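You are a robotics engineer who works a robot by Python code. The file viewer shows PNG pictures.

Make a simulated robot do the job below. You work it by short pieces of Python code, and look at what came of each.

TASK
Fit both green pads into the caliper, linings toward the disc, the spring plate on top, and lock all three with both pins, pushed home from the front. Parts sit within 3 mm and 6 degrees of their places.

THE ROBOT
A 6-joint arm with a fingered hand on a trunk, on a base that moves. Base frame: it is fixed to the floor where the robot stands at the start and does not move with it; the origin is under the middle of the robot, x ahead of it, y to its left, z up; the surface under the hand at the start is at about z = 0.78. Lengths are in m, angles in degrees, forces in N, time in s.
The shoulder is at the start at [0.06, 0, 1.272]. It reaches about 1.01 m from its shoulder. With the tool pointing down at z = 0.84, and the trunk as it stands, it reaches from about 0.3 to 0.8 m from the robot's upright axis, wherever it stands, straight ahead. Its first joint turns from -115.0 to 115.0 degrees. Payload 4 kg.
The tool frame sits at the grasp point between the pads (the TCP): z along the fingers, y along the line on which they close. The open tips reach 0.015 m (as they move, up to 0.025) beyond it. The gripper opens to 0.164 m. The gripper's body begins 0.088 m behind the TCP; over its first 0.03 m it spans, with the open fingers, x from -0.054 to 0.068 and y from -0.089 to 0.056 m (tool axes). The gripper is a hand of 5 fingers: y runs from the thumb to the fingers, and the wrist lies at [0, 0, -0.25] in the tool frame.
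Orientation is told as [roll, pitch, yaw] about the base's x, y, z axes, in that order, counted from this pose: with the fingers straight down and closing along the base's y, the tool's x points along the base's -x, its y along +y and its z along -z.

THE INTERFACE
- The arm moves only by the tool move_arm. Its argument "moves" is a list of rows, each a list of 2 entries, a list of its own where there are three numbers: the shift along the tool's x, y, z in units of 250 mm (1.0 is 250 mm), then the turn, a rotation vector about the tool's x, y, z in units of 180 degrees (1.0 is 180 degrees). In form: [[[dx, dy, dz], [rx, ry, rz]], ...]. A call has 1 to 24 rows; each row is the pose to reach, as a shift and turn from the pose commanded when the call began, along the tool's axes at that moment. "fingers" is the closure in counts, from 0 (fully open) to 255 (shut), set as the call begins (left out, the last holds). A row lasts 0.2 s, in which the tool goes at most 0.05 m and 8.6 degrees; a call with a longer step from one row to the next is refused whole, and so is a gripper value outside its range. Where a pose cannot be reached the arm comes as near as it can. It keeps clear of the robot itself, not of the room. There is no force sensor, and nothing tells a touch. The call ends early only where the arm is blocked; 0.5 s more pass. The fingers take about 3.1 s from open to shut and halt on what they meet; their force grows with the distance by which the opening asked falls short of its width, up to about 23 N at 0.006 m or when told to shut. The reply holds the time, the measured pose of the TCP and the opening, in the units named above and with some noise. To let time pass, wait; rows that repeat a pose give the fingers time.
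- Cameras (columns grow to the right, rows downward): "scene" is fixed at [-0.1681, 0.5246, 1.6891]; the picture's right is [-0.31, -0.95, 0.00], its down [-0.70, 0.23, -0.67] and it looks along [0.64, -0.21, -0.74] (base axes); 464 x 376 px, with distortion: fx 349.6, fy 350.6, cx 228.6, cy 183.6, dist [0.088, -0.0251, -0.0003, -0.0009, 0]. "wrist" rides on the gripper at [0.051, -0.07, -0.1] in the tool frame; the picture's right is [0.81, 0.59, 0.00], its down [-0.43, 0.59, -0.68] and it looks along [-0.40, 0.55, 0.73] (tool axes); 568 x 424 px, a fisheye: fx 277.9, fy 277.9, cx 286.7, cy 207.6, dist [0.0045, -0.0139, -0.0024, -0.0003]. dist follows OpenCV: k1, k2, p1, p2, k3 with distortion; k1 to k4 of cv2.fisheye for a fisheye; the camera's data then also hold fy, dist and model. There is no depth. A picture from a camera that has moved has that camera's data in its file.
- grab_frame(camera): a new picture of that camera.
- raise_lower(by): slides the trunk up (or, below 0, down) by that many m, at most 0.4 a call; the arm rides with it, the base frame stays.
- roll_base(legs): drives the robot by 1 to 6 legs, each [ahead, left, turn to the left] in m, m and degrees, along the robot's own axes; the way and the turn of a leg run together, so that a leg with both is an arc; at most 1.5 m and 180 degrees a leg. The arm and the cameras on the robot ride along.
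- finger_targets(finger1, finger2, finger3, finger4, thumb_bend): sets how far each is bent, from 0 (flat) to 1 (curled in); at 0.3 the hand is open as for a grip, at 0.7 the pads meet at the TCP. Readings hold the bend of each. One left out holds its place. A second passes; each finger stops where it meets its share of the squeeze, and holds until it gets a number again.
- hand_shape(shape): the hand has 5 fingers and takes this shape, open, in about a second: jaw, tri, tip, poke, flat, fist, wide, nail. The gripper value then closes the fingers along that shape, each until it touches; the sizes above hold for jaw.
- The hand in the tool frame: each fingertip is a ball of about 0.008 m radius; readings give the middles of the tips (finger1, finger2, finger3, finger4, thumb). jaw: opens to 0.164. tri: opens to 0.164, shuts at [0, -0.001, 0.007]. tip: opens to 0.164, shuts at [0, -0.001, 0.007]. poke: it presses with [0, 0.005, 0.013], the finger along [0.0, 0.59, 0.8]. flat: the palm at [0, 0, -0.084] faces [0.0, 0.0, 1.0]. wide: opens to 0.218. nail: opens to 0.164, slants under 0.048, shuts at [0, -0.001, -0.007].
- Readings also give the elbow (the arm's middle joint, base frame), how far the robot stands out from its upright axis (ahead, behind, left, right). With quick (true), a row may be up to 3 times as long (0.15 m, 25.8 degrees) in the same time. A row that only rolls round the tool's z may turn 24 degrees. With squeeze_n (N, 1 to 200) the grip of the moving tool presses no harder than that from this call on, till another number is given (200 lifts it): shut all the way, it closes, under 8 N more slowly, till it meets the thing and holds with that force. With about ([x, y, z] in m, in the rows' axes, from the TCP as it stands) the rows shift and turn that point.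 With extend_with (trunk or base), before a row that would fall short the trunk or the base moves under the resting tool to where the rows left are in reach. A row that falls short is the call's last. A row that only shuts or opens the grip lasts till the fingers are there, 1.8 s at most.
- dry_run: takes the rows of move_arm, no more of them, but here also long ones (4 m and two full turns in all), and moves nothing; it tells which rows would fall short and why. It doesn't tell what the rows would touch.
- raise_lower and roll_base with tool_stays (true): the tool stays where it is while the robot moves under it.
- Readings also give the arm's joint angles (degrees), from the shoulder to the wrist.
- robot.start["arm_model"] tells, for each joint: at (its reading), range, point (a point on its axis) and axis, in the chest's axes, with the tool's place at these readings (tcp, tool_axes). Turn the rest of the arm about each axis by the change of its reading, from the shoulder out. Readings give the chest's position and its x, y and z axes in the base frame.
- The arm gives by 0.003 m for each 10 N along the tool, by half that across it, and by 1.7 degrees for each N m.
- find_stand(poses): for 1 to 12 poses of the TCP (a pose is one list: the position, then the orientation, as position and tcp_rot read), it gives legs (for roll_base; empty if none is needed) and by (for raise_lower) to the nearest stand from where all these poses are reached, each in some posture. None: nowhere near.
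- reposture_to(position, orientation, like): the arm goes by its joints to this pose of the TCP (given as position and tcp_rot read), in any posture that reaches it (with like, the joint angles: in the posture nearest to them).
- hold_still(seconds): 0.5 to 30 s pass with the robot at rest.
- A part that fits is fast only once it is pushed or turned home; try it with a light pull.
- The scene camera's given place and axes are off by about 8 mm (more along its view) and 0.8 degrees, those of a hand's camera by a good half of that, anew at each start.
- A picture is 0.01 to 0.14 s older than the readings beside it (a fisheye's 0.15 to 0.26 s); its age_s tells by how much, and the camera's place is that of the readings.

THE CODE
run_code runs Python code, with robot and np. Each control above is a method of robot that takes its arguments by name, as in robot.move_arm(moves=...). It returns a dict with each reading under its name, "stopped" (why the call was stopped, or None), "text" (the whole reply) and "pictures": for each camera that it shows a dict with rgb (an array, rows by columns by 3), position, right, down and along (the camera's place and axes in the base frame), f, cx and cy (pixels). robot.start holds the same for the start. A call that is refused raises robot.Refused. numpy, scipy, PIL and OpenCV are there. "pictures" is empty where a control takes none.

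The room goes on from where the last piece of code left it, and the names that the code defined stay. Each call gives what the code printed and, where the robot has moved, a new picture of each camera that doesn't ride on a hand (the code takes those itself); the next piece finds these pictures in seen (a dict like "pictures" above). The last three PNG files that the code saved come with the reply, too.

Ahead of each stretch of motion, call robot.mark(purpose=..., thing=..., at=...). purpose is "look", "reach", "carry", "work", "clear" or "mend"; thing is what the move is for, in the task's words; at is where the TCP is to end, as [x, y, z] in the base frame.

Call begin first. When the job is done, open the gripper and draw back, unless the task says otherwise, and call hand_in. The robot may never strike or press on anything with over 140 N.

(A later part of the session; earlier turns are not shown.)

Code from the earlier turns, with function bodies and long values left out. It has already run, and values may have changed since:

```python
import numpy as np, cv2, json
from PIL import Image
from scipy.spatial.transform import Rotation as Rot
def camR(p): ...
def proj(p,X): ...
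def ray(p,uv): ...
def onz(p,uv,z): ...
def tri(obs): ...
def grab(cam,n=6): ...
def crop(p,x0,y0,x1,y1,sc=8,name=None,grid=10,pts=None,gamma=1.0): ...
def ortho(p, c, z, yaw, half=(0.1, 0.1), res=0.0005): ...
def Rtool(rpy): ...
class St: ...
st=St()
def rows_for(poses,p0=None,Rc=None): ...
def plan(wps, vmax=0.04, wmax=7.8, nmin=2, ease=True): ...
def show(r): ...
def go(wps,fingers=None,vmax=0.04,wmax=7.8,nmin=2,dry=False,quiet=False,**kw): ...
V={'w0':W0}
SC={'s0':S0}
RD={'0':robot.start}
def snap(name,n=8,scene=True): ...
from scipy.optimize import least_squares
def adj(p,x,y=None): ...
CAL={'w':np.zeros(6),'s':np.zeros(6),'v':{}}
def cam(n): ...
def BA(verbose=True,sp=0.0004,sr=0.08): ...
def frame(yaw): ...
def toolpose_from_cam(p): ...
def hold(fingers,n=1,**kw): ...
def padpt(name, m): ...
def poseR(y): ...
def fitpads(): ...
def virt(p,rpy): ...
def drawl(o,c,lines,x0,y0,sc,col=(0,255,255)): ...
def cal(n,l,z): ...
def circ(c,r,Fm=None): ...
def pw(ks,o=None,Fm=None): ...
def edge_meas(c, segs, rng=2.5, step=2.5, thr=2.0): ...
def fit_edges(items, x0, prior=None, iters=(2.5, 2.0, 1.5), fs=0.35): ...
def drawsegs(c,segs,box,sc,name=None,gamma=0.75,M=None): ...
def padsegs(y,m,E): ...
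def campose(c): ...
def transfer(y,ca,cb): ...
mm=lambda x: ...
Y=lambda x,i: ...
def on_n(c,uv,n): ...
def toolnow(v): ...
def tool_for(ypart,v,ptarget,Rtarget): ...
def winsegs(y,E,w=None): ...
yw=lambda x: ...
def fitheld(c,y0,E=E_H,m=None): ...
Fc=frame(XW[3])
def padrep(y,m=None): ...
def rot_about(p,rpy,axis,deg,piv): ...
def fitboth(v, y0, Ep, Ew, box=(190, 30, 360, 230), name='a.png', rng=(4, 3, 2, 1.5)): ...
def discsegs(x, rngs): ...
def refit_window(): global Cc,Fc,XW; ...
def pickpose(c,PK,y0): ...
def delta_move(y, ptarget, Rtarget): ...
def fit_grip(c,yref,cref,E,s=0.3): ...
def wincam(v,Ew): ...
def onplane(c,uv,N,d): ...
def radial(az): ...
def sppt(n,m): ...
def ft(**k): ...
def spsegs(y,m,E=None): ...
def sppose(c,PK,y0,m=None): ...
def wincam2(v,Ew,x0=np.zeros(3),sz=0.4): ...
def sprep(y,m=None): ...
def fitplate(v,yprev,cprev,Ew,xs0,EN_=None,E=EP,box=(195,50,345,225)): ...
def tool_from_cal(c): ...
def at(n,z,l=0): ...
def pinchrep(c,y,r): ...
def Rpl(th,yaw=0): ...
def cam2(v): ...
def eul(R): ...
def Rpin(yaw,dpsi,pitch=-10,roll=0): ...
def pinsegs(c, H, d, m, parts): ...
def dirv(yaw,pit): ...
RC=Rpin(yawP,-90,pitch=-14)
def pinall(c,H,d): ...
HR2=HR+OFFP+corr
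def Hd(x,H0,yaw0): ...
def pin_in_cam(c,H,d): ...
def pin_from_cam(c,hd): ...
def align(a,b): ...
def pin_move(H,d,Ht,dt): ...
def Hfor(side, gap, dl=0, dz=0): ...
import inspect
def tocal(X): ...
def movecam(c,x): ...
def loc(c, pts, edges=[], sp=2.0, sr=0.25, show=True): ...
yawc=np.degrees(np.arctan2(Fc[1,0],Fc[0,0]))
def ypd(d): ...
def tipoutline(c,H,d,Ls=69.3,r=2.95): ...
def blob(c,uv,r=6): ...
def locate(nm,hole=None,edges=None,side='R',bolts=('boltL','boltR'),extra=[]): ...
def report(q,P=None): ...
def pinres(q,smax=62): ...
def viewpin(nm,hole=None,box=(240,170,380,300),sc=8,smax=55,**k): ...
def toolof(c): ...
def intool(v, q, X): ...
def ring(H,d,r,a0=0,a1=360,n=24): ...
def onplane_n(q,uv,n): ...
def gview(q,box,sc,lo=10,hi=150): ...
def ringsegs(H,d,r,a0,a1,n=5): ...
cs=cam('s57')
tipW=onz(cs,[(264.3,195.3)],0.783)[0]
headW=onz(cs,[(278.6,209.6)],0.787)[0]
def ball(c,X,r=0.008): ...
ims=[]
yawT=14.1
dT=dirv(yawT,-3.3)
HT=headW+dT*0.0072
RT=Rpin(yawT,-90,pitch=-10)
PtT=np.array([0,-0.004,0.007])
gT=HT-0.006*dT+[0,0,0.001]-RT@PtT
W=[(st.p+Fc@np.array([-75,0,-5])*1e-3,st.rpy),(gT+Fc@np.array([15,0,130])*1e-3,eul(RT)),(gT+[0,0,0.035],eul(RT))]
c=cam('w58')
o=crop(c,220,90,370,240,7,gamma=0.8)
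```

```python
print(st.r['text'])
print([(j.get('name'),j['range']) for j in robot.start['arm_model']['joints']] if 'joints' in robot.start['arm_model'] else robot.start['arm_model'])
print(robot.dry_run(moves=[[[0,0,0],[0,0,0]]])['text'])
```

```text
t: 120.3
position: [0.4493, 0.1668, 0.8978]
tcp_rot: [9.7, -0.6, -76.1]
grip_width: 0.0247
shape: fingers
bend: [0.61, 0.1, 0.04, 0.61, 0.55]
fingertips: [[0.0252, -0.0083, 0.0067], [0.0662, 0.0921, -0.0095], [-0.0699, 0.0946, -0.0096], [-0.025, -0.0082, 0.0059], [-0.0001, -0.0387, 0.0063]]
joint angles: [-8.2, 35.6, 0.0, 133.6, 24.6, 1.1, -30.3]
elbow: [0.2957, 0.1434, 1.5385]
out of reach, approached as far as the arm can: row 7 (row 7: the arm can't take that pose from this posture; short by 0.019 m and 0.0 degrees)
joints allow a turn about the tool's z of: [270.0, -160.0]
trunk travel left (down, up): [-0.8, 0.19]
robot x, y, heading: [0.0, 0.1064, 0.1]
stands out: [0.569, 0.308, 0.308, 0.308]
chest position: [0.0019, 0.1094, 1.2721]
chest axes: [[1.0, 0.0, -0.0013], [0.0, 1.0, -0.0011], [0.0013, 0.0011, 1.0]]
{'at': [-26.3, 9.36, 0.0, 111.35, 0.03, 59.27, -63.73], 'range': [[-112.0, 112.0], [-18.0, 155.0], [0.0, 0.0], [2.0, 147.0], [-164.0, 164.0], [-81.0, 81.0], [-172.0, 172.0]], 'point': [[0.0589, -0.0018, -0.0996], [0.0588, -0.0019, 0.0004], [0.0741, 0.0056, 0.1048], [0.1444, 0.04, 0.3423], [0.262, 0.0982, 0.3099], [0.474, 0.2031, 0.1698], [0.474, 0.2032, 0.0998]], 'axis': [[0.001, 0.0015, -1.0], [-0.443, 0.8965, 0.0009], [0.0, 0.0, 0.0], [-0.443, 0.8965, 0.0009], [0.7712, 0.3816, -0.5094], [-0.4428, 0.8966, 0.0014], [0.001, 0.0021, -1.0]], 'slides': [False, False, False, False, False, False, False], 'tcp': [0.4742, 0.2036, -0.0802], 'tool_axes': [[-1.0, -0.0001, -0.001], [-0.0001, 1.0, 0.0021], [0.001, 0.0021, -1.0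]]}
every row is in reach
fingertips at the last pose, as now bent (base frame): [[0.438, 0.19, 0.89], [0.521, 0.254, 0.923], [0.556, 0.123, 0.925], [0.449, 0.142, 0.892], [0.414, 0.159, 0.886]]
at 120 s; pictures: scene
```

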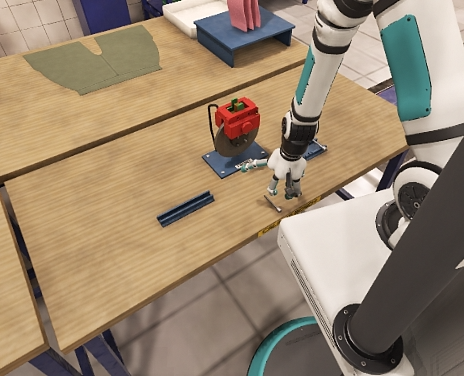

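```python
AM=robot.start['arm_model']
def fk(q):
    T=np.eye(4)
    for a,a0,p,ax in zip(q,AM['at'],AM['point'],AM['axis']):
        if not any(ax):continue
        R=Rot.from_rotvec(np.array(ax)/np.linalg.norm(ax)*np.radians(a-a0)).as_matrix();M=np.eye(4);M[:3,:3]=R;M[:3,3]=np.array(p)-R@np.array(p);T=T@M
    return T[:3,:3]@np.array(AM['tcp'])+T[:3,3],T[:3,:3]@np.array(AM['tool_axes']).T
def ik(p,R,chest,q0):
    idx=[0,1,3,4,5,6]
    def f(x):
        q=np.zeros(7);q[idx]=x;pp,RR=fk(q);return np.r_[(pp+chest-p)*1000,Rot.from_matrix(RR@R.T).as_rotvec()*300]
    s=least_squares(f,np.array(q0,float)[idx]);return s.x.round(1),round(s.cost,2)
ch=np.array(st.r['chest position']);q0=st.r['joint angles']
print(fk(q0)[0]+ch)
pI=cal(-112,20.8,-3);RI=Rpin(yawc,-90,pitch=-14)
for d_ in ([0,0,0],[0,0,-0.1],[0,0,-0.15],[0,0,-0.2],[-0.06,0,0],[-0.08,0,0],[-0.1,0,0]):
    print(d_,ik(gT,RT,ch+d_,[-8,40,0,130,0,8,-5]),ik(pI,RI,ch+d_,[-8,30,0,116,0,18,-5]),ik(HR2,RC,ch+d_,[15,40,0,100,0,18,15]))
def resync():
    tips=np.array(st.r['fingertips']);rng=np.random.default_rng(0);D=[]
    for i in range(12):
        sft=rng.uniform(-0.002,0.002,3)-[0,0,0.004];t=robot.dry_run(moves=[[(sft/0.25).tolist(),[0,0,0]]])['text']
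        D.append((sft,np.array(eval(t.split('(base frame): ')[1].split('\n')[0]))))
    f=lambda x:np.concatenate([((x[:3]+(tips+s)@Rtool(x[3:]).T)-P).ravel()*1000 for s,P in D])
    s=least_squares(f,np.r_[st.r['position'],st.r['tcp_rot']]);print(s.x.round(4),np.abs(s.fun).max());return s.x
x=resync();st.p=x[:3];st.rpy=x[3:];st.R=Rtool(st.rpy)
```

```text
[0.45026607 0.16618149 0.90089602]
[0, 0, 0] (array([ -7.8,  54.4, 126.4,  -5.4, -10.7,  -0.9]), np.float64(0.0)) (array([ -8.9,  31.9, 112.5,   3.8,  21.8,  -9.6]), np.float64(0.0)) (array([ 23. ,  65.9,  85.1,  26. ,  19.8, -62.3]), np.float64(0.0))
[0, 0, -0.1] (array([ -7.9,  36.2, 134.6, -57. ,  -1.2,  50.8]), np.float64(0.0)) (array([ -9. ,  20.8, 111.5,   2.5,  33.9,  -8.2]), np.float64(0.0)) (array([ 23. ,  52.7,  92.3,  20.3,  25.3, -56.2]), np.float64(0.0))
[0, 0, -0.15] (array([ -7.8,  26.9, 137.1,   9.4,   6.2, -15.5]), np.float64(0.0)) (array([ -9. ,  16.3, 109.6,   2.2,  40.4,  -7.7]), np.float64(0.0)) (array([ 22.9,  46.7,  94.4,  17.8,  29.1, -53.3]), np.float64(0.0))
[0, 0, -0.2] (array([ -7.9,  17.9, 138.5,   4.2,  13.8, -10.3]), np.float64(0.0)) (array([ -9. ,  12.6, 106.6,   1.9,  47. ,  -7.3]), np.float64(0.0)) (array([ 22.9,  41.1,  95.4,  15.6,  33.5, -50.8]), np.float64(0.0))
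[-0.06, 0, 0] (array([ -6.7,  56. , 117. , -23.4,  -3. ,  16.1]), np.float64(0.0)) (array([ -8. ,  38.6, 100.2,   3.6,  27.4, -10.2]), np.float64(0.0)) (array([ 20.8,  72.1,  70.7,  18.1,  27.1, -51.7]), np.float64(0.0))
[-0.08, 0, 0] (array([ -6.4,  56.7, 113.6, -79.4,  -1.3,  71.7]), np.float64(0.0)) (array([ -7.7,  41. ,  95.8,   3.5,  29.4, -10.3]), np.float64(0.0)) (array([ 20.2,  74.6,  65. ,  16.2,  30. , -49. ]), np.float64(0.0))
[-0.1, 0, 0] (array([ -6. ,  57.7, 110.1,  29.3,   2.7, -37.2]), np.float64(0.0)) (array([ -7.4,  43.4,  91.3,   3.4,  31.5, -10.4]), np.float64(0.0)) (array([ 19.6,  77.5,  58.6,  14.5,  33.2, -46.5]), np.float64(0.0))
[  0.4502   0.1679   0.8988   9.6578  -0.9515 -75.8786] 1.0182569344384107
at 120 s; pictures: scene
```

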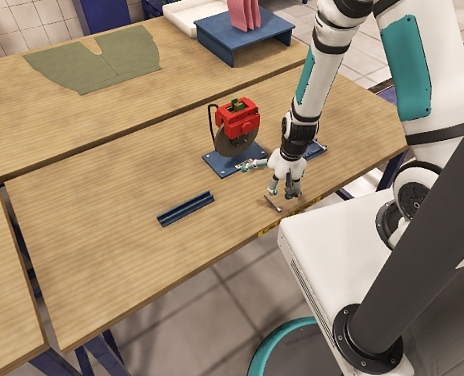

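```python
robot.mark(purpose='mend',thing='pin',at=[float(a) for a in gT])
r=robot.raise_lower(by=-0.18,tool_stays=True);st.r=r;print(r['text'])
x=resync();st.p=x[:3];st.rpy=x[3:];st.R=Rtool(st.rpy)
t=robot.dry_run(moves=rows_for([(gT+[0,0,0.03],RT),(gT,RT)]))['text'];print(t)
if t.startswith('every') and not r['stopped']:
    go([(gT+[0,0,0.030],eul(RT))],vmax=0.025,squeeze_n=12)
    snap('59',n=12);c=cam('w59')
    o=crop(c,220,90,370,240,7,gamma=0.8);drawl(o,c,[tipoutline(c,HT,dT,69.6,3.03),ring(HT,dT,7.2),ring(HT-dT*0.0144,dT,7.2)],220,90,7);Image.fromarray(o).save('a.png')
```

```text
t: 123.6
position: [0.4502, 0.1672, 0.9012]
tcp_rot: [9.6, -0.6, -76.1]
grip_width: 0.0247
shape: fingers
bend: [0.61, 0.1, 0.04, 0.61, 0.55]
fingertips: [[0.0252, -0.0083, 0.0067], [0.0662, 0.0921, -0.0095], [-0.0699, 0.0946, -0.0096], [-0.025, -0.0082, 0.0059], [-0.0001, -0.0387, 0.0063]]
joint angles: [-8.2, 5.1, 0.0, 136.5, 0.8, 28.7, -6.4]
elbow: [0.129, 0.1184, 1.4401]
trunk travel left (down, up): [-0.62, 0.37]
robot x, y, heading: [0.0, 0.1064, 0.1]
stands out: [0.569, 0.308, 0.308, 0.308]
chest position: [-0.001, 0.1092, 1.0923]
chest axes: [[1.0, 0.0, -0.0007], [0.0, 1.0, -0.001], [0.0007, 0.001, 1.0]]
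[  0.4502   0.1679   0.8988   9.6578  -0.9515 -75.8786] 1.0182569483120907
every row is in reach
fingertips at the last pose, as now bent (base frame): [[0.43, 0.188, 0.787], [0.513, 0.252, 0.821], [0.548, 0.12, 0.821], [0.442, 0.14, 0.788], [0.406, 0.157, 0.783]]
{'t': 124.8, 'position': [0.4421, 0.165, 0.8246], 'tcp_rot': [10.0, 0.1, -76.2], 'grip_width': 0.0247, 'stopped': None, 'joint angles': [-7.3, 15.8, 0.0, 138.8, 4.9, 15.5, -11.2], 'chest position': [-0.0007, 0.1092, 1.0924]}
meas-cmd mm [-0.7  0.  -0.9]
at 125 s; pictures: scene, a.png
```

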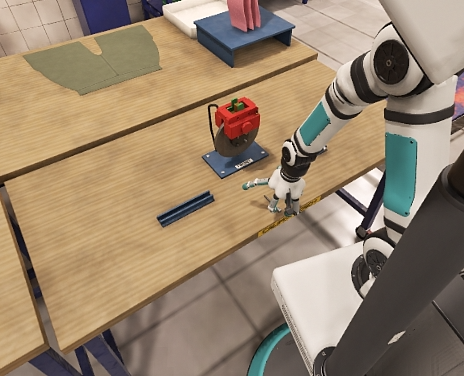

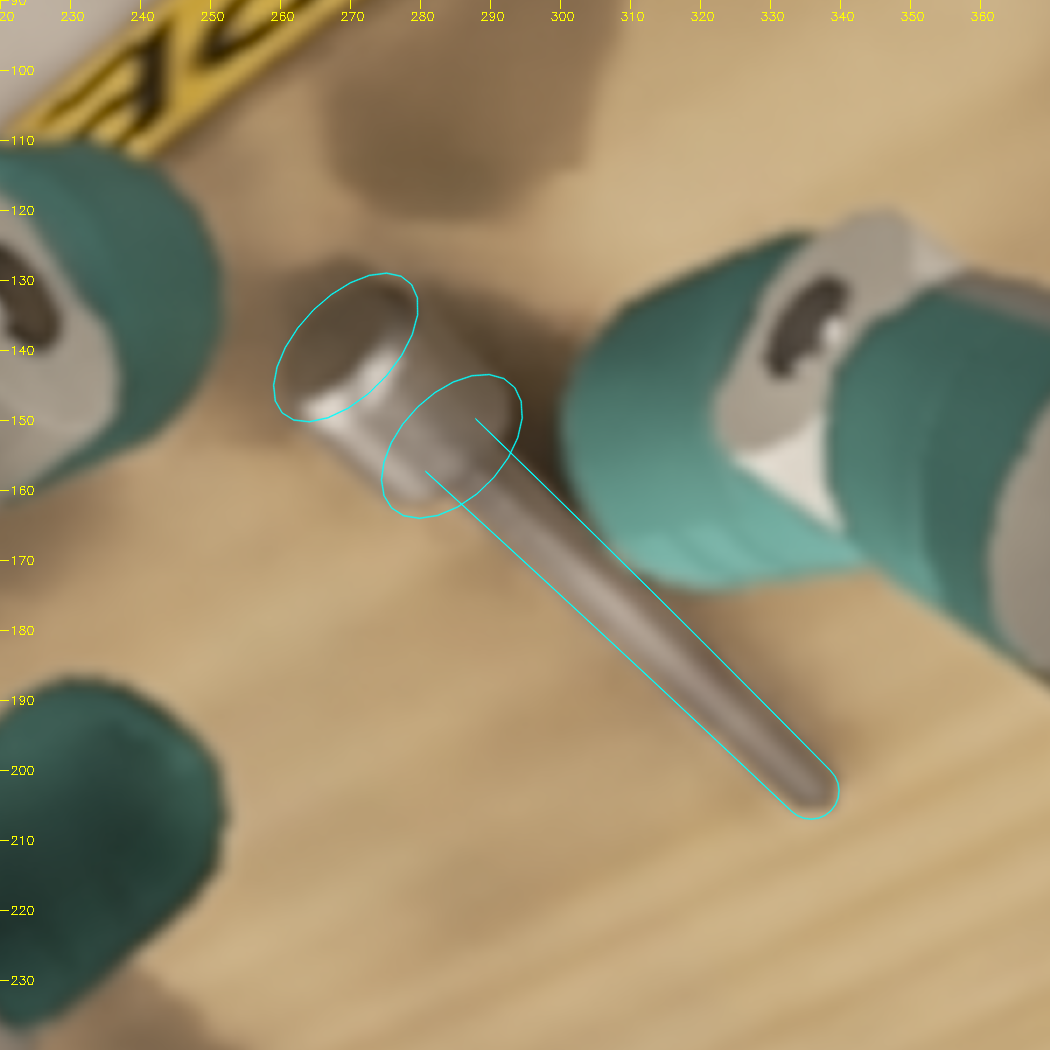

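```python
def curvesegs(P): return [(P[i],P[i+1],0,1) for i in range(len(P)-1)]
def silring(c,H,d,r,front=True,a=70,n=4):
    # part of a ring's outline facing along (front) or against the axis, as the camera sees it
    v=H-np.array(c['position']);v/=np.linalg.norm(v);u=np.cross(d,v);u/=np.linalg.norm(u);w=np.cross(u,d)
    if w@v>0:w=-w     # w: toward the camera
    sg=1 if front else -1
    return [H+r*1e-3*(sg*w*np.cos(t)+u*np.sin(t)) for t in np.radians(np.linspace(-a,a,n+1))]
def pinmodel(c,H,d,m,tip=True,parts=[('s',1,12,62),('s',-1,12,62),('h',1,-11,-2),('h',-1,-11,-2)],under=True):
    S=pinsegs(c,H,d,m,parts)
    if tip:S+=curvesegs(tipoutline(c,H,d,m[3],m[0])[1:-1:3])
    if under:
        P=silring(c,H,d,m[1],True,80,8);S+=curvesegs(P[:3])+curvesegs(P[-3:])
    return S
c=cam('w59')
f=lambda x:(HT+frame(yawT)@np.r_[x[0],x[1],0]*1e-3,dirv(yawT+x[2],-3.5),[x[3],x[4],14,x[5]])
x,sd,e,M=fit_edges([(c,lambda x:pinmodel(c,*f(x)))],[-1,0,0,2.95,7,69.5],iters=(2.5,2,1.5));print(x.round(2),sd.round(2),e)
H59,d59,m59=f(x)
drawsegs(c,pinmodel(c,H59,d59,m59),(250,120,350,215),10,'a.png',M=M[0])
print(intool('w59',c,H59))
```

```text
[-0.98  0.34 -0.14  3.19  6.2  69.99] [0.3  0.09 0.14 0.09 0.11 0.56] 0.2308777015963779
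[ 0.94631611 -3.6900048  39.20104089]
at 125 s; pictures: a.png
```

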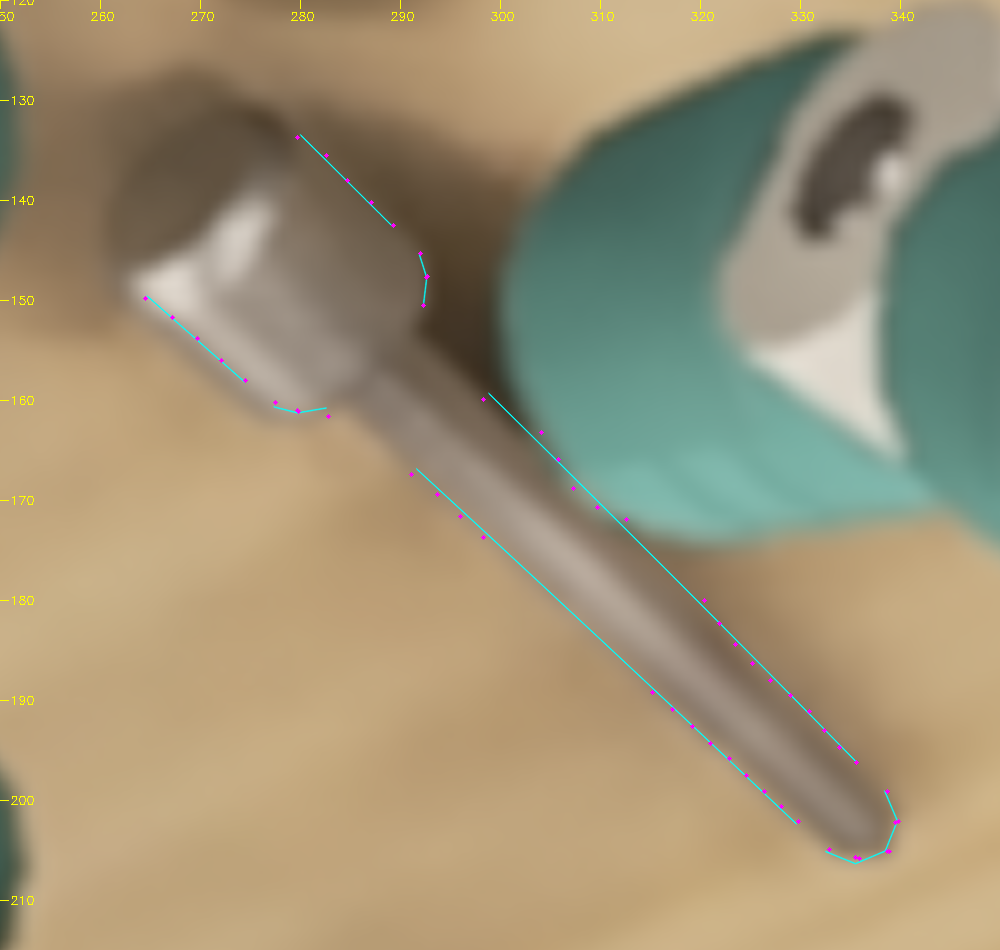

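```python
g2=gT+frame(yawT)@np.array([-0.5,0.7,0.3])*1e-3
go([(g2+[0,0,0.005],eul(RT)),(g2,eul(RT))],vmax=0.006)
print(st.r['fingertips'],st.r['bend'])
snap('60',n=12);c=cam('w60');p,R=toolnow('w60');print(p,[round((p+R@np.array(t))[2],4) for t in st.r['fingertips']])
PINM=[3.0,7.0,14.0,70.0];LS=67.0
H60=HT+frame(yawT)@np.array([-1.3,0.15,0])*1e-3;d60=dirv(yawT-0.1,-3.4)
o=crop(c,220,130,370,260,7,gamma=0.8);drawl(o,c,[tipoutline(c,H60,d60,70,3),ring(H60,d60,7),ring(H60-d60*0.014,d60,7)]+[ball(c,p+R@np.array(t)) for t in st.r['fingertips']],220,130,7);Image.fromarray(o).save('a.png')
print(intool('w60',c,H60))
```

```text
{'t': 126.5, 'position': [0.4416, 0.1663, 0.7962], 'tcp_rot': [10.0, 0.2, -76.1], 'grip_width': 0.0247, 'stopped': None, 'joint angles': [-7.5, 20.9, 0.0, 138.3, 7.1, 11.0, -13.3], 'chest position': [-0.001, 0.1092, 1.0925]}
meas-cmd mm [-0.5  0.8  0.4]
[[0.0257, -0.0077, 0.0065], [0.0662, 0.0921, -0.0095], [-0.0699, 0.0946, -0.0096], [-0.025, -0.0082, 0.0059], [-0.0001, -0.0387, 0.0063]] [0.61, 0.1, 0.04, 0.61, 0.55]
[0.44212728 0.16491829 0.79774141] [np.float64(0.7901), np.float64(0.8231), np.float64(0.8231), np.float64(0.7904), np.float64(0.7849)]
[ 0.00793552  0.69076416 11.44251583]
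at 126 s; pictures: scene, a.png
```

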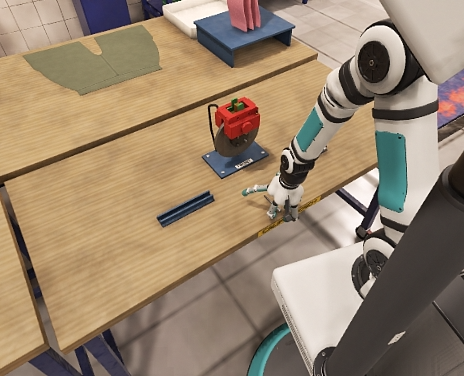

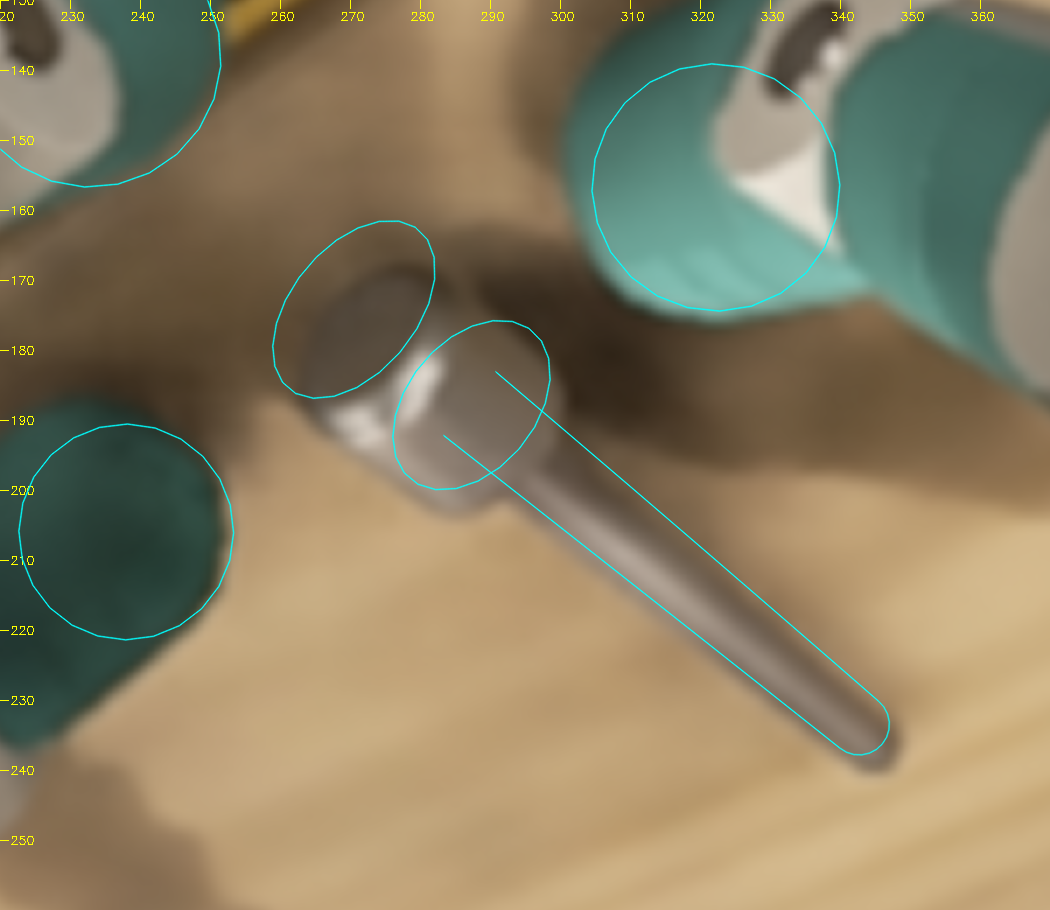

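```python
c=cam('w60')
f=lambda x:(H60+frame(yawT)@x[:3]*1e-3,dirv(yawT+x[3],-3.4))
PA=[('s',1,25,62),('s',-1,12,62),('h',1,-9,-2),('h',-1,-9,-2)]
for dz in (1.2,2.0,2.8):
    x,sd,e,M=fit_edges([(c,lambda x:pinmodel(c,*f(x),PINM,parts=PA))],[1,0,dz,0],prior=lambda x:[(x[2]-dz)*10],iters=(1.5,1.2,1.0));print(x.round(2),round(e,2),intool('w60',c,f(x)[0]).round(1))
    if dz==2.0:
        Hh,dd=f(x);o=crop(c,255,160,355,250,11,gamma=0.8);drawl(o,c,[tipoutline(c,Hh,dd,70,3),ring(Hh,dd,7),ring(Hh-dd*0.014,dd,7)],255,160,11);Image.fromarray(o).save('a.png')
```

```text
[ 2.19 -0.54  1.21  0.37] 0.15 [-0.5  3.1 10.6]
[ 1.17 -0.12  2.    0.37] 0.1 [-0.1  2.2  9.7]
[0.13 0.32 2.8  0.34] 0.13 [0.3 1.3 8.7]
at 126 s; pictures: a.png
```

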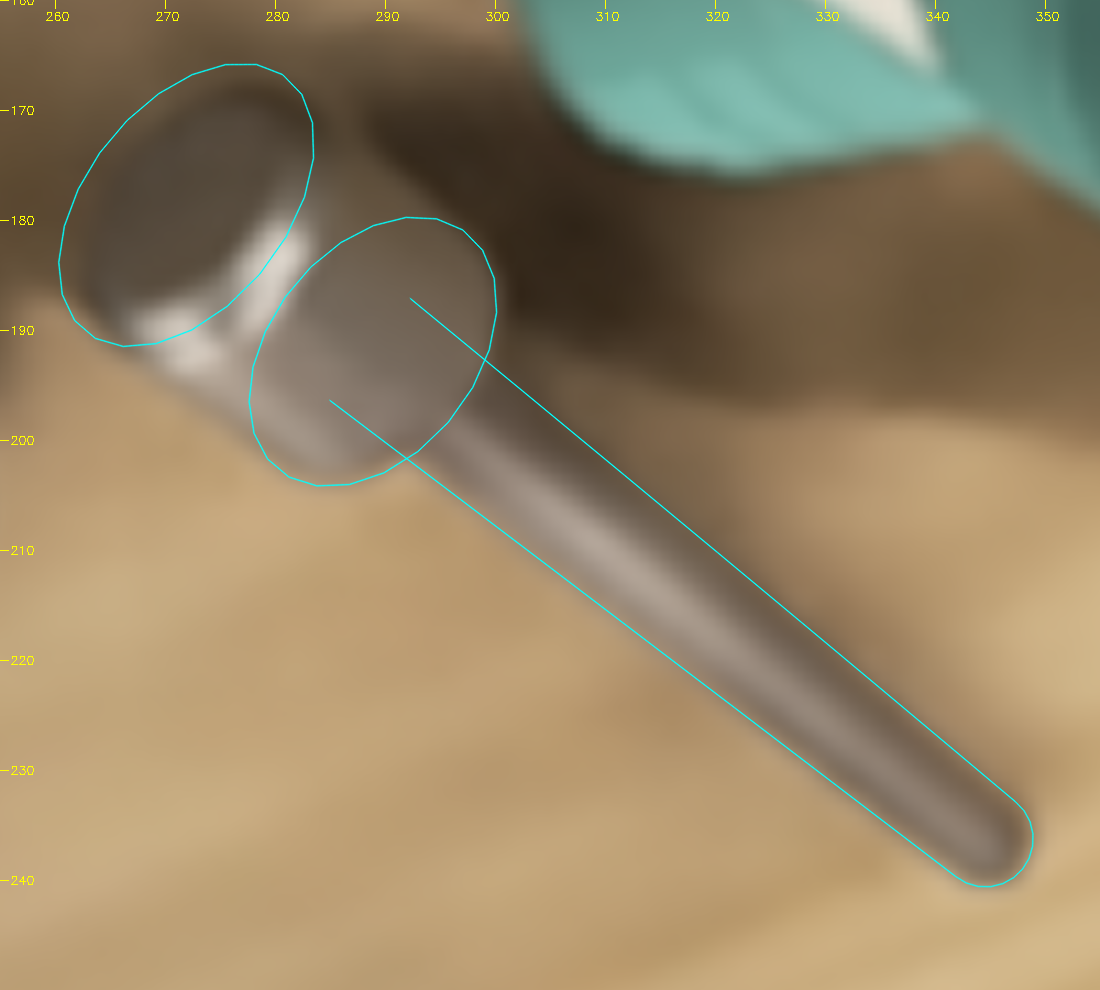

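```python
ft(finger1=0.705,finger4=0.705)
snap('61',n=12,scene=False);c=cam('w61')
def viewgrip(nm,x0,xt=-0.2,box=(255,160,360,250),sc=11,PA=[('s',1,25,62),('s',-1,12,62),('h',-1,-9,-2)],tip=True,fn='a.png',fit=True):
    # pin pose in the tool frame: H (mm), yaw and pitch (deg; pitch>0: tip toward +z of the tool)
    c=cam(nm);p,R=toolof(V[nm])
    def f(x): return p+R@np.array([xt,x[0],x[1]])*1e-3,R@np.array([np.sin(np.radians(x[2]))*np.cos(np.radians(x[3])),np.cos(np.radians(x[2]))*np.cos(np.radians(x[3])),np.sin(np.radians(x[3]))])
    def S(x):
        H,d=f(x);s=pinsegs(c,H,d,PINM,PA);P=silring(c,H,d,7,True,80,8)
        s+=curvesegs(P[:4]) if proj(c,[P[0]])[0,1]>proj(c,[P[-1]])[0,1] else curvesegs(P[-4:])
        if tip:
            T=tipoutline(c,H,d,70,3)[1:-1]
            if proj(c,[T[0]])[0,1]<proj(c,[T[-1]])[0,1]:T=T[::-1]
            s+=curvesegs(T[::3] if tip is True else T[:tip:2])
        return s
    x=np.array(x0,float);M=[None]
    if fit:
        x,sd,e,M=fit_edges([(c,S)],x0,prior=lambda x:(x-x0)/10,iters=(2.5,1.5,1.2));print('pin in tool: y,z,yaw,pitch',x.round(2),sd.round(2),round(e,2))
    H,d=f(x);o=drawsegs(c,[],box,sc,M=M[0]);drawl(o,c,[tipoutline(c,H,d,70,3),ring(H,d,7),ring(H-d*0.014,d,7)],box[0],box[1],sc);Image.fromarray(o).save(fn)
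    return x,pin_in_cam(c,H,d)
x60,_=viewgrip('w60',[2.2,9.7,0.4,13.4],fn='b.png')
x61,P61=viewgrip('w61',x60)
```

```text
{'t': 127.4, 'position': [0.4417, 0.1663, 0.796], 'tcp_rot': [10.0, 0.2, -76.1], 'grip_width': 0.024, 'stopped': None, 'joint angles': [-7.5, 20.9, 0.0, 138.3, 7.0, 11.0, -13.3], 'chest position': [-0.0009, 0.1092, 1.0924]}
[[0.0216, -0.0073, 0.0067], [0.0662, 0.0921, -0.0095], [-0.0699, 0.0946, -0.0096], [-0.018, -0.0071, 0.0061], [-0.0001, -0.0387, 0.0063]] [0.63, 0.1, 0.04, 0.65, 0.55]
pin in tool: y,z,yaw,pitch [ 2.11  9.66  0.6  13.24] [0.33 0.27 0.17 0.19] 0.08
pin in tool: y,z,yaw,pitch [ 2.32  9.89  0.78 12.97] [0.32 0.25 0.17 0.19] 0.12
at 127 s; pictures: scene, b.png, a.png
```

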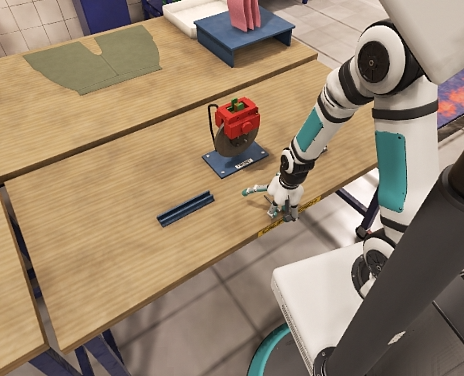

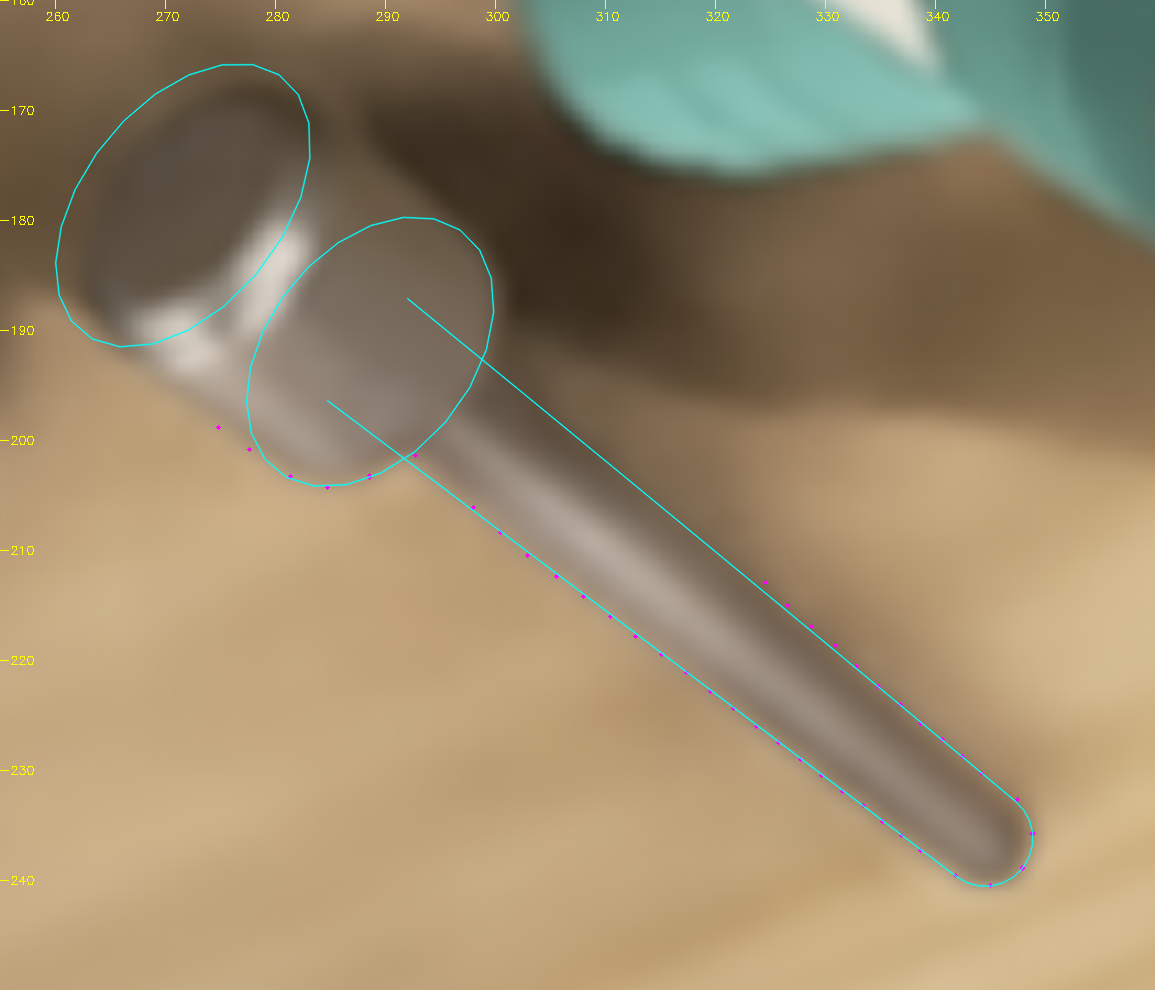

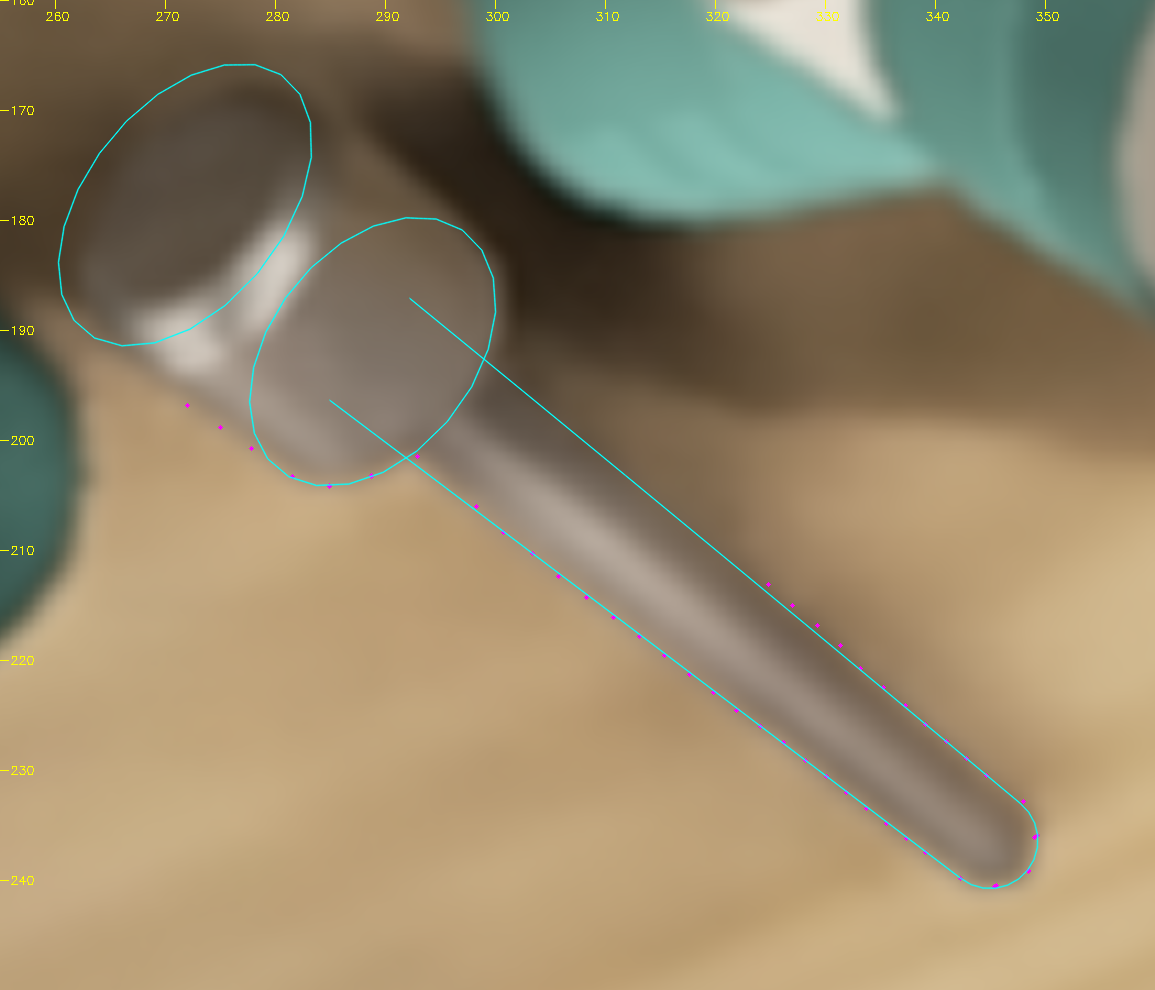

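```python
r=robot.hold_still(seconds=1.0);st.r=r;print(r['t'],r['position'],r['fingertips'],r['bend'])
snap('62',n=12,scene=False)
x62,P62=viewgrip('w62',x61,box=(235,145,360,250),sc=9)
```

```text
128.4 [0.4417, 0.1663, 0.796] [[0.0216, -0.0073, 0.0067], [0.0662, 0.0921, -0.0095], [-0.0699, 0.0946, -0.0096], [-0.0165, -0.0064, 0.0058], [-0.0001, -0.0387, 0.0063]] [0.63, 0.1, 0.04, 0.65, 0.55]
pin in tool: y,z,yaw,pitch [ 2.35  9.69  0.64 13.05] [0.36 0.3  0.18 0.2 ] 0.1
at 128 s; pictures: scene, a.png
```

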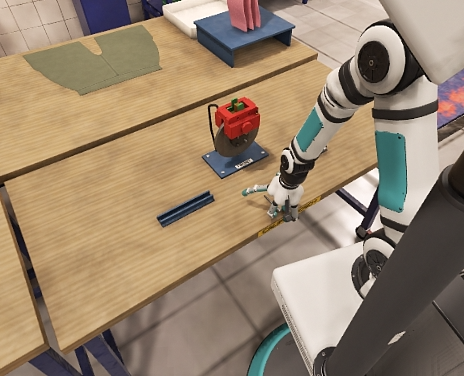

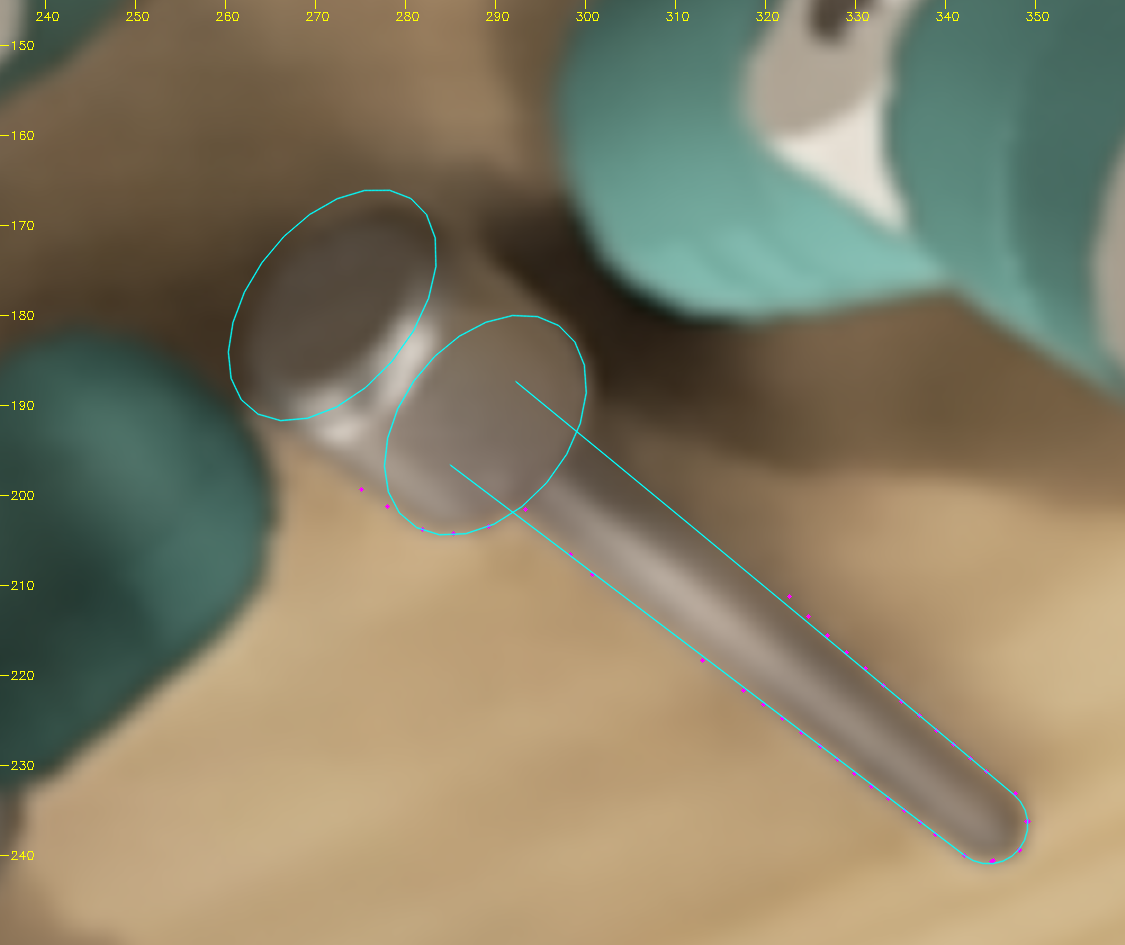

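```python
p=st.p+[0,0,0.001]
go([(p,st.rpy)],nmin=3);print(st.r['fingertips'],st.r['bend'])
snap('63',n=12,scene=False)
x63,P63=viewgrip('w63',x62,box=(235,145,360,250),sc=9)
```

```text
{'t': 129.3, 'position': [0.4416, 0.1665, 0.7962], 'tcp_rot': [9.9, 0.2, -76.2], 'grip_width': 0.024, 'stopped': None, 'joint angles': [-7.5, 20.8, 0.0, 138.3, 6.9, 11.0, -13.0], 'chest position': [-0.0007, 0.1092, 1.0923]}
meas-cmd mm [-0.5  1.  -0.6]
[[0.0216, -0.0073, 0.0067], [0.0662, 0.0921, -0.0095], [-0.0699, 0.0946, -0.0096], [-0.0168, -0.0064, 0.0061], [-0.0001, -0.0387, 0.0063]] [0.63, 0.1, 0.04, 0.65, 0.55]
pin in tool: y,z,yaw,pitch [ 3.95 11.21 -0.1  12.62] [0.36 0.31 0.18 0.21] 0.18
at 129 s; pictures: scene, a.png
```

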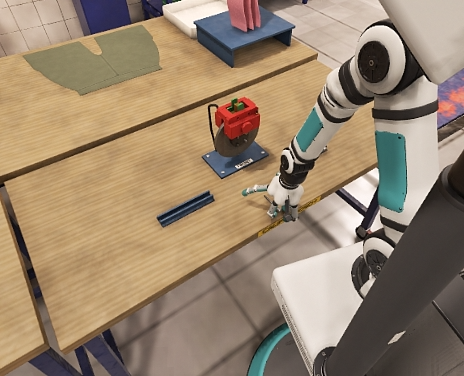

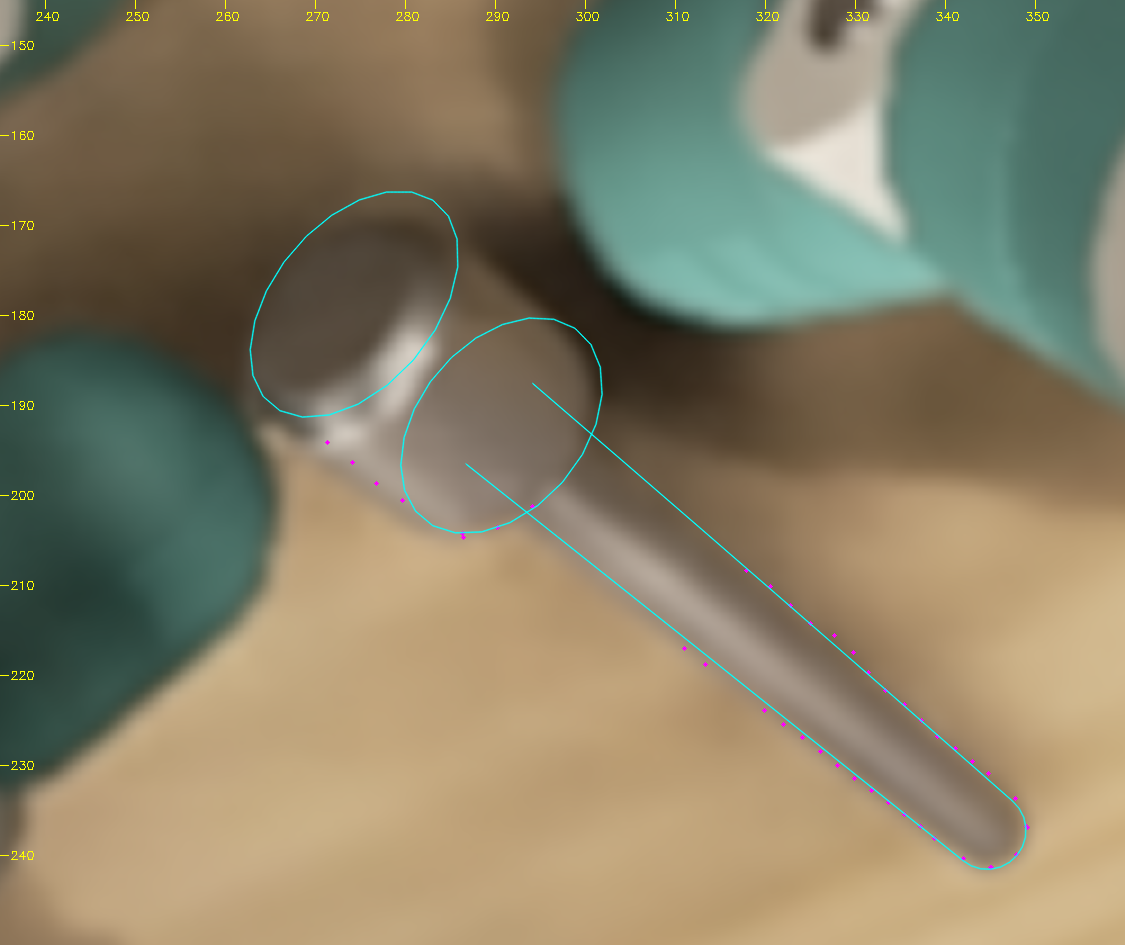

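```python
ft(finger1=0.705,finger4=0.705)
snap('64',n=12,scene=False)
x64,P64=viewgrip('w64',x62,box=(235,145,360,250),sc=9,PA=[('s',1,25,62),('s',-1,12,62)])
```

```text
{'t': 130.6, 'position': [0.4421, 0.1643, 0.7991], 'tcp_rot': [10.0, 0.1, -76.2], 'grip_width': 0.0229, 'stopped': None, 'joint angles': [-7.5, 20.7, 0.0, 138.4, 6.8, 11.1, -12.9], 'chest position': [-0.001, 0.1092, 1.0925]}
[[0.015, -0.005, 0.0083], [0.0662, 0.0921, -0.0095], [-0.0699, 0.0946, -0.0096], [-0.0115, -0.0033, 0.0086], [-0.0001, -0.0387, 0.0063]] [0.66, 0.1, 0.04, 0.68, 0.55]
pin in tool: y,z,yaw,pitch [-3.46  3.69  3.72 14.22] [0.46 0.44 0.23 0.24] 0.29
at 131 s; pictures: scene, a.png
```

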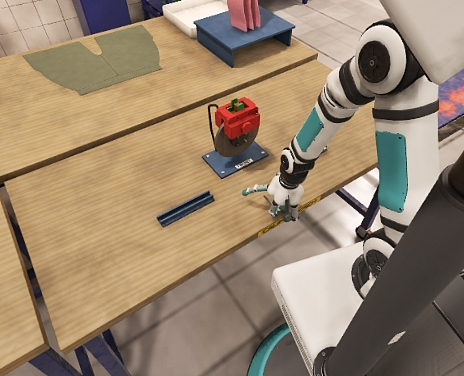

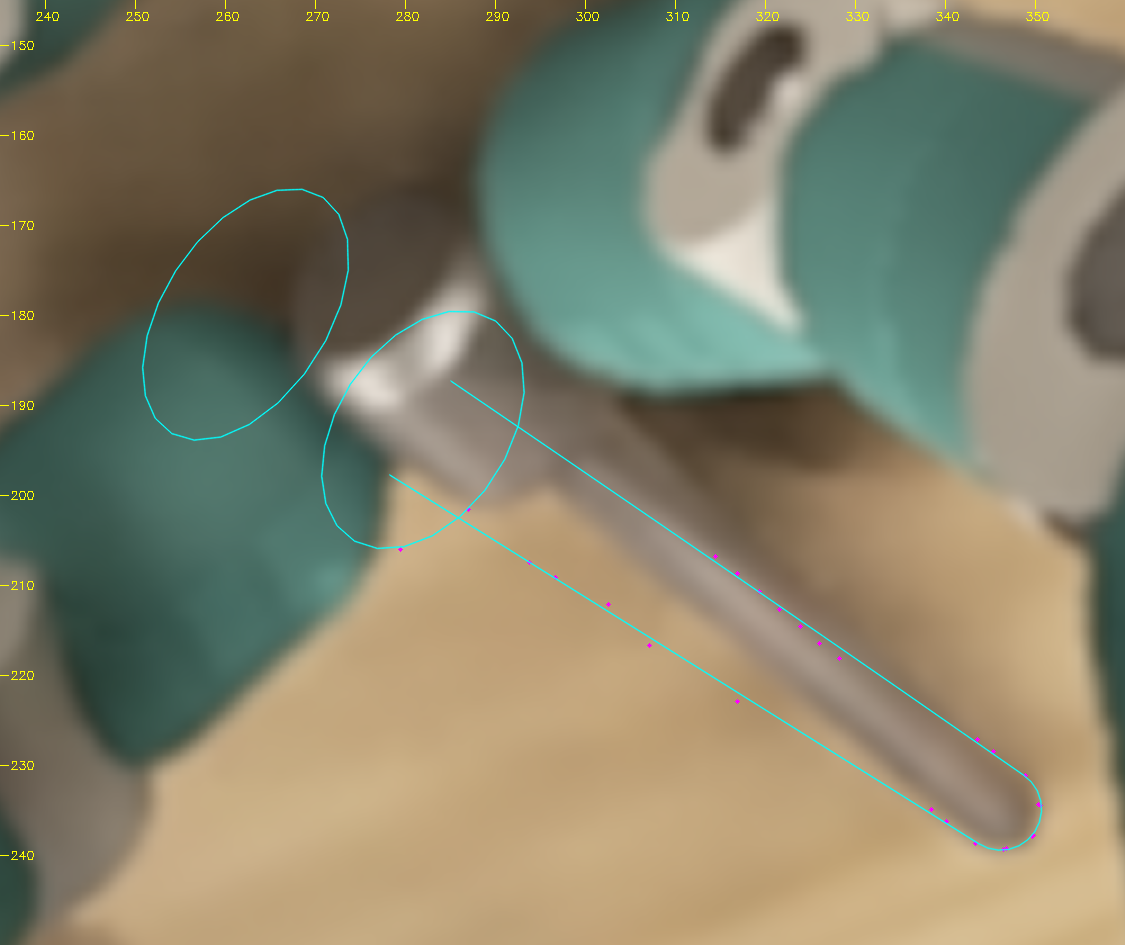

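```python
x64,P64=viewgrip('w64',[2.5,11.7,-0.5,12.5],xt=1.5,box=(235,145,360,250),sc=9,PA=[('s',1,25,62),('s',-1,12,62)],fn='b.png')
p=st.p+[0,0,0.006]
robot.mark(purpose='carry',thing='pin',at=[float(a) for a in cal(-112,20.8,-3)])
go([(p,st.rpy)],vmax=0.003);print(st.r['fingertips'],st.r['bend'])
snap('65',n=12,scene=False)
x65,P65=viewgrip('w65',x64,xt=1.5,box=(235,145,360,250),sc=9,PA=[('s',1,25,62),('s',-1,12,62)])
```

```text
pin in tool: y,z,yaw,pitch [ 3.39 11.63 -0.1  12.72] [0.44 0.4  0.22 0.21] 0.21
{'t': 131.7, 'position': [0.4426, 0.1647, 0.804], 'tcp_rot': [10.0, 0.1, -76.2], 'grip_width': 0.0227, 'stopped': None, 'joint angles': [-7.5, 19.8, 0.0, 138.5, 6.4, 11.8, -12.5], 'chest position': [-0.0006, 0.1092, 1.0923]}
meas-cmd mm [ 0.5 -0.8  1.2]
[[0.018, -0.0065, 0.011], [0.0662, 0.0921, -0.0095], [-0.0699, 0.0946, -0.0096], [-0.0072, -0.0036, 0.0067], [-0.0001, -0.0387, 0.0063]] [0.63, 0.1, 0.04, 0.7, 0.55]
pin in tool: y,z,yaw,pitch [ 0.49  9.56  0.97 12.49] [0.62 0.67 0.28 0.3 ] 0.28
at 132 s; pictures: scene, b.png, a.png
```

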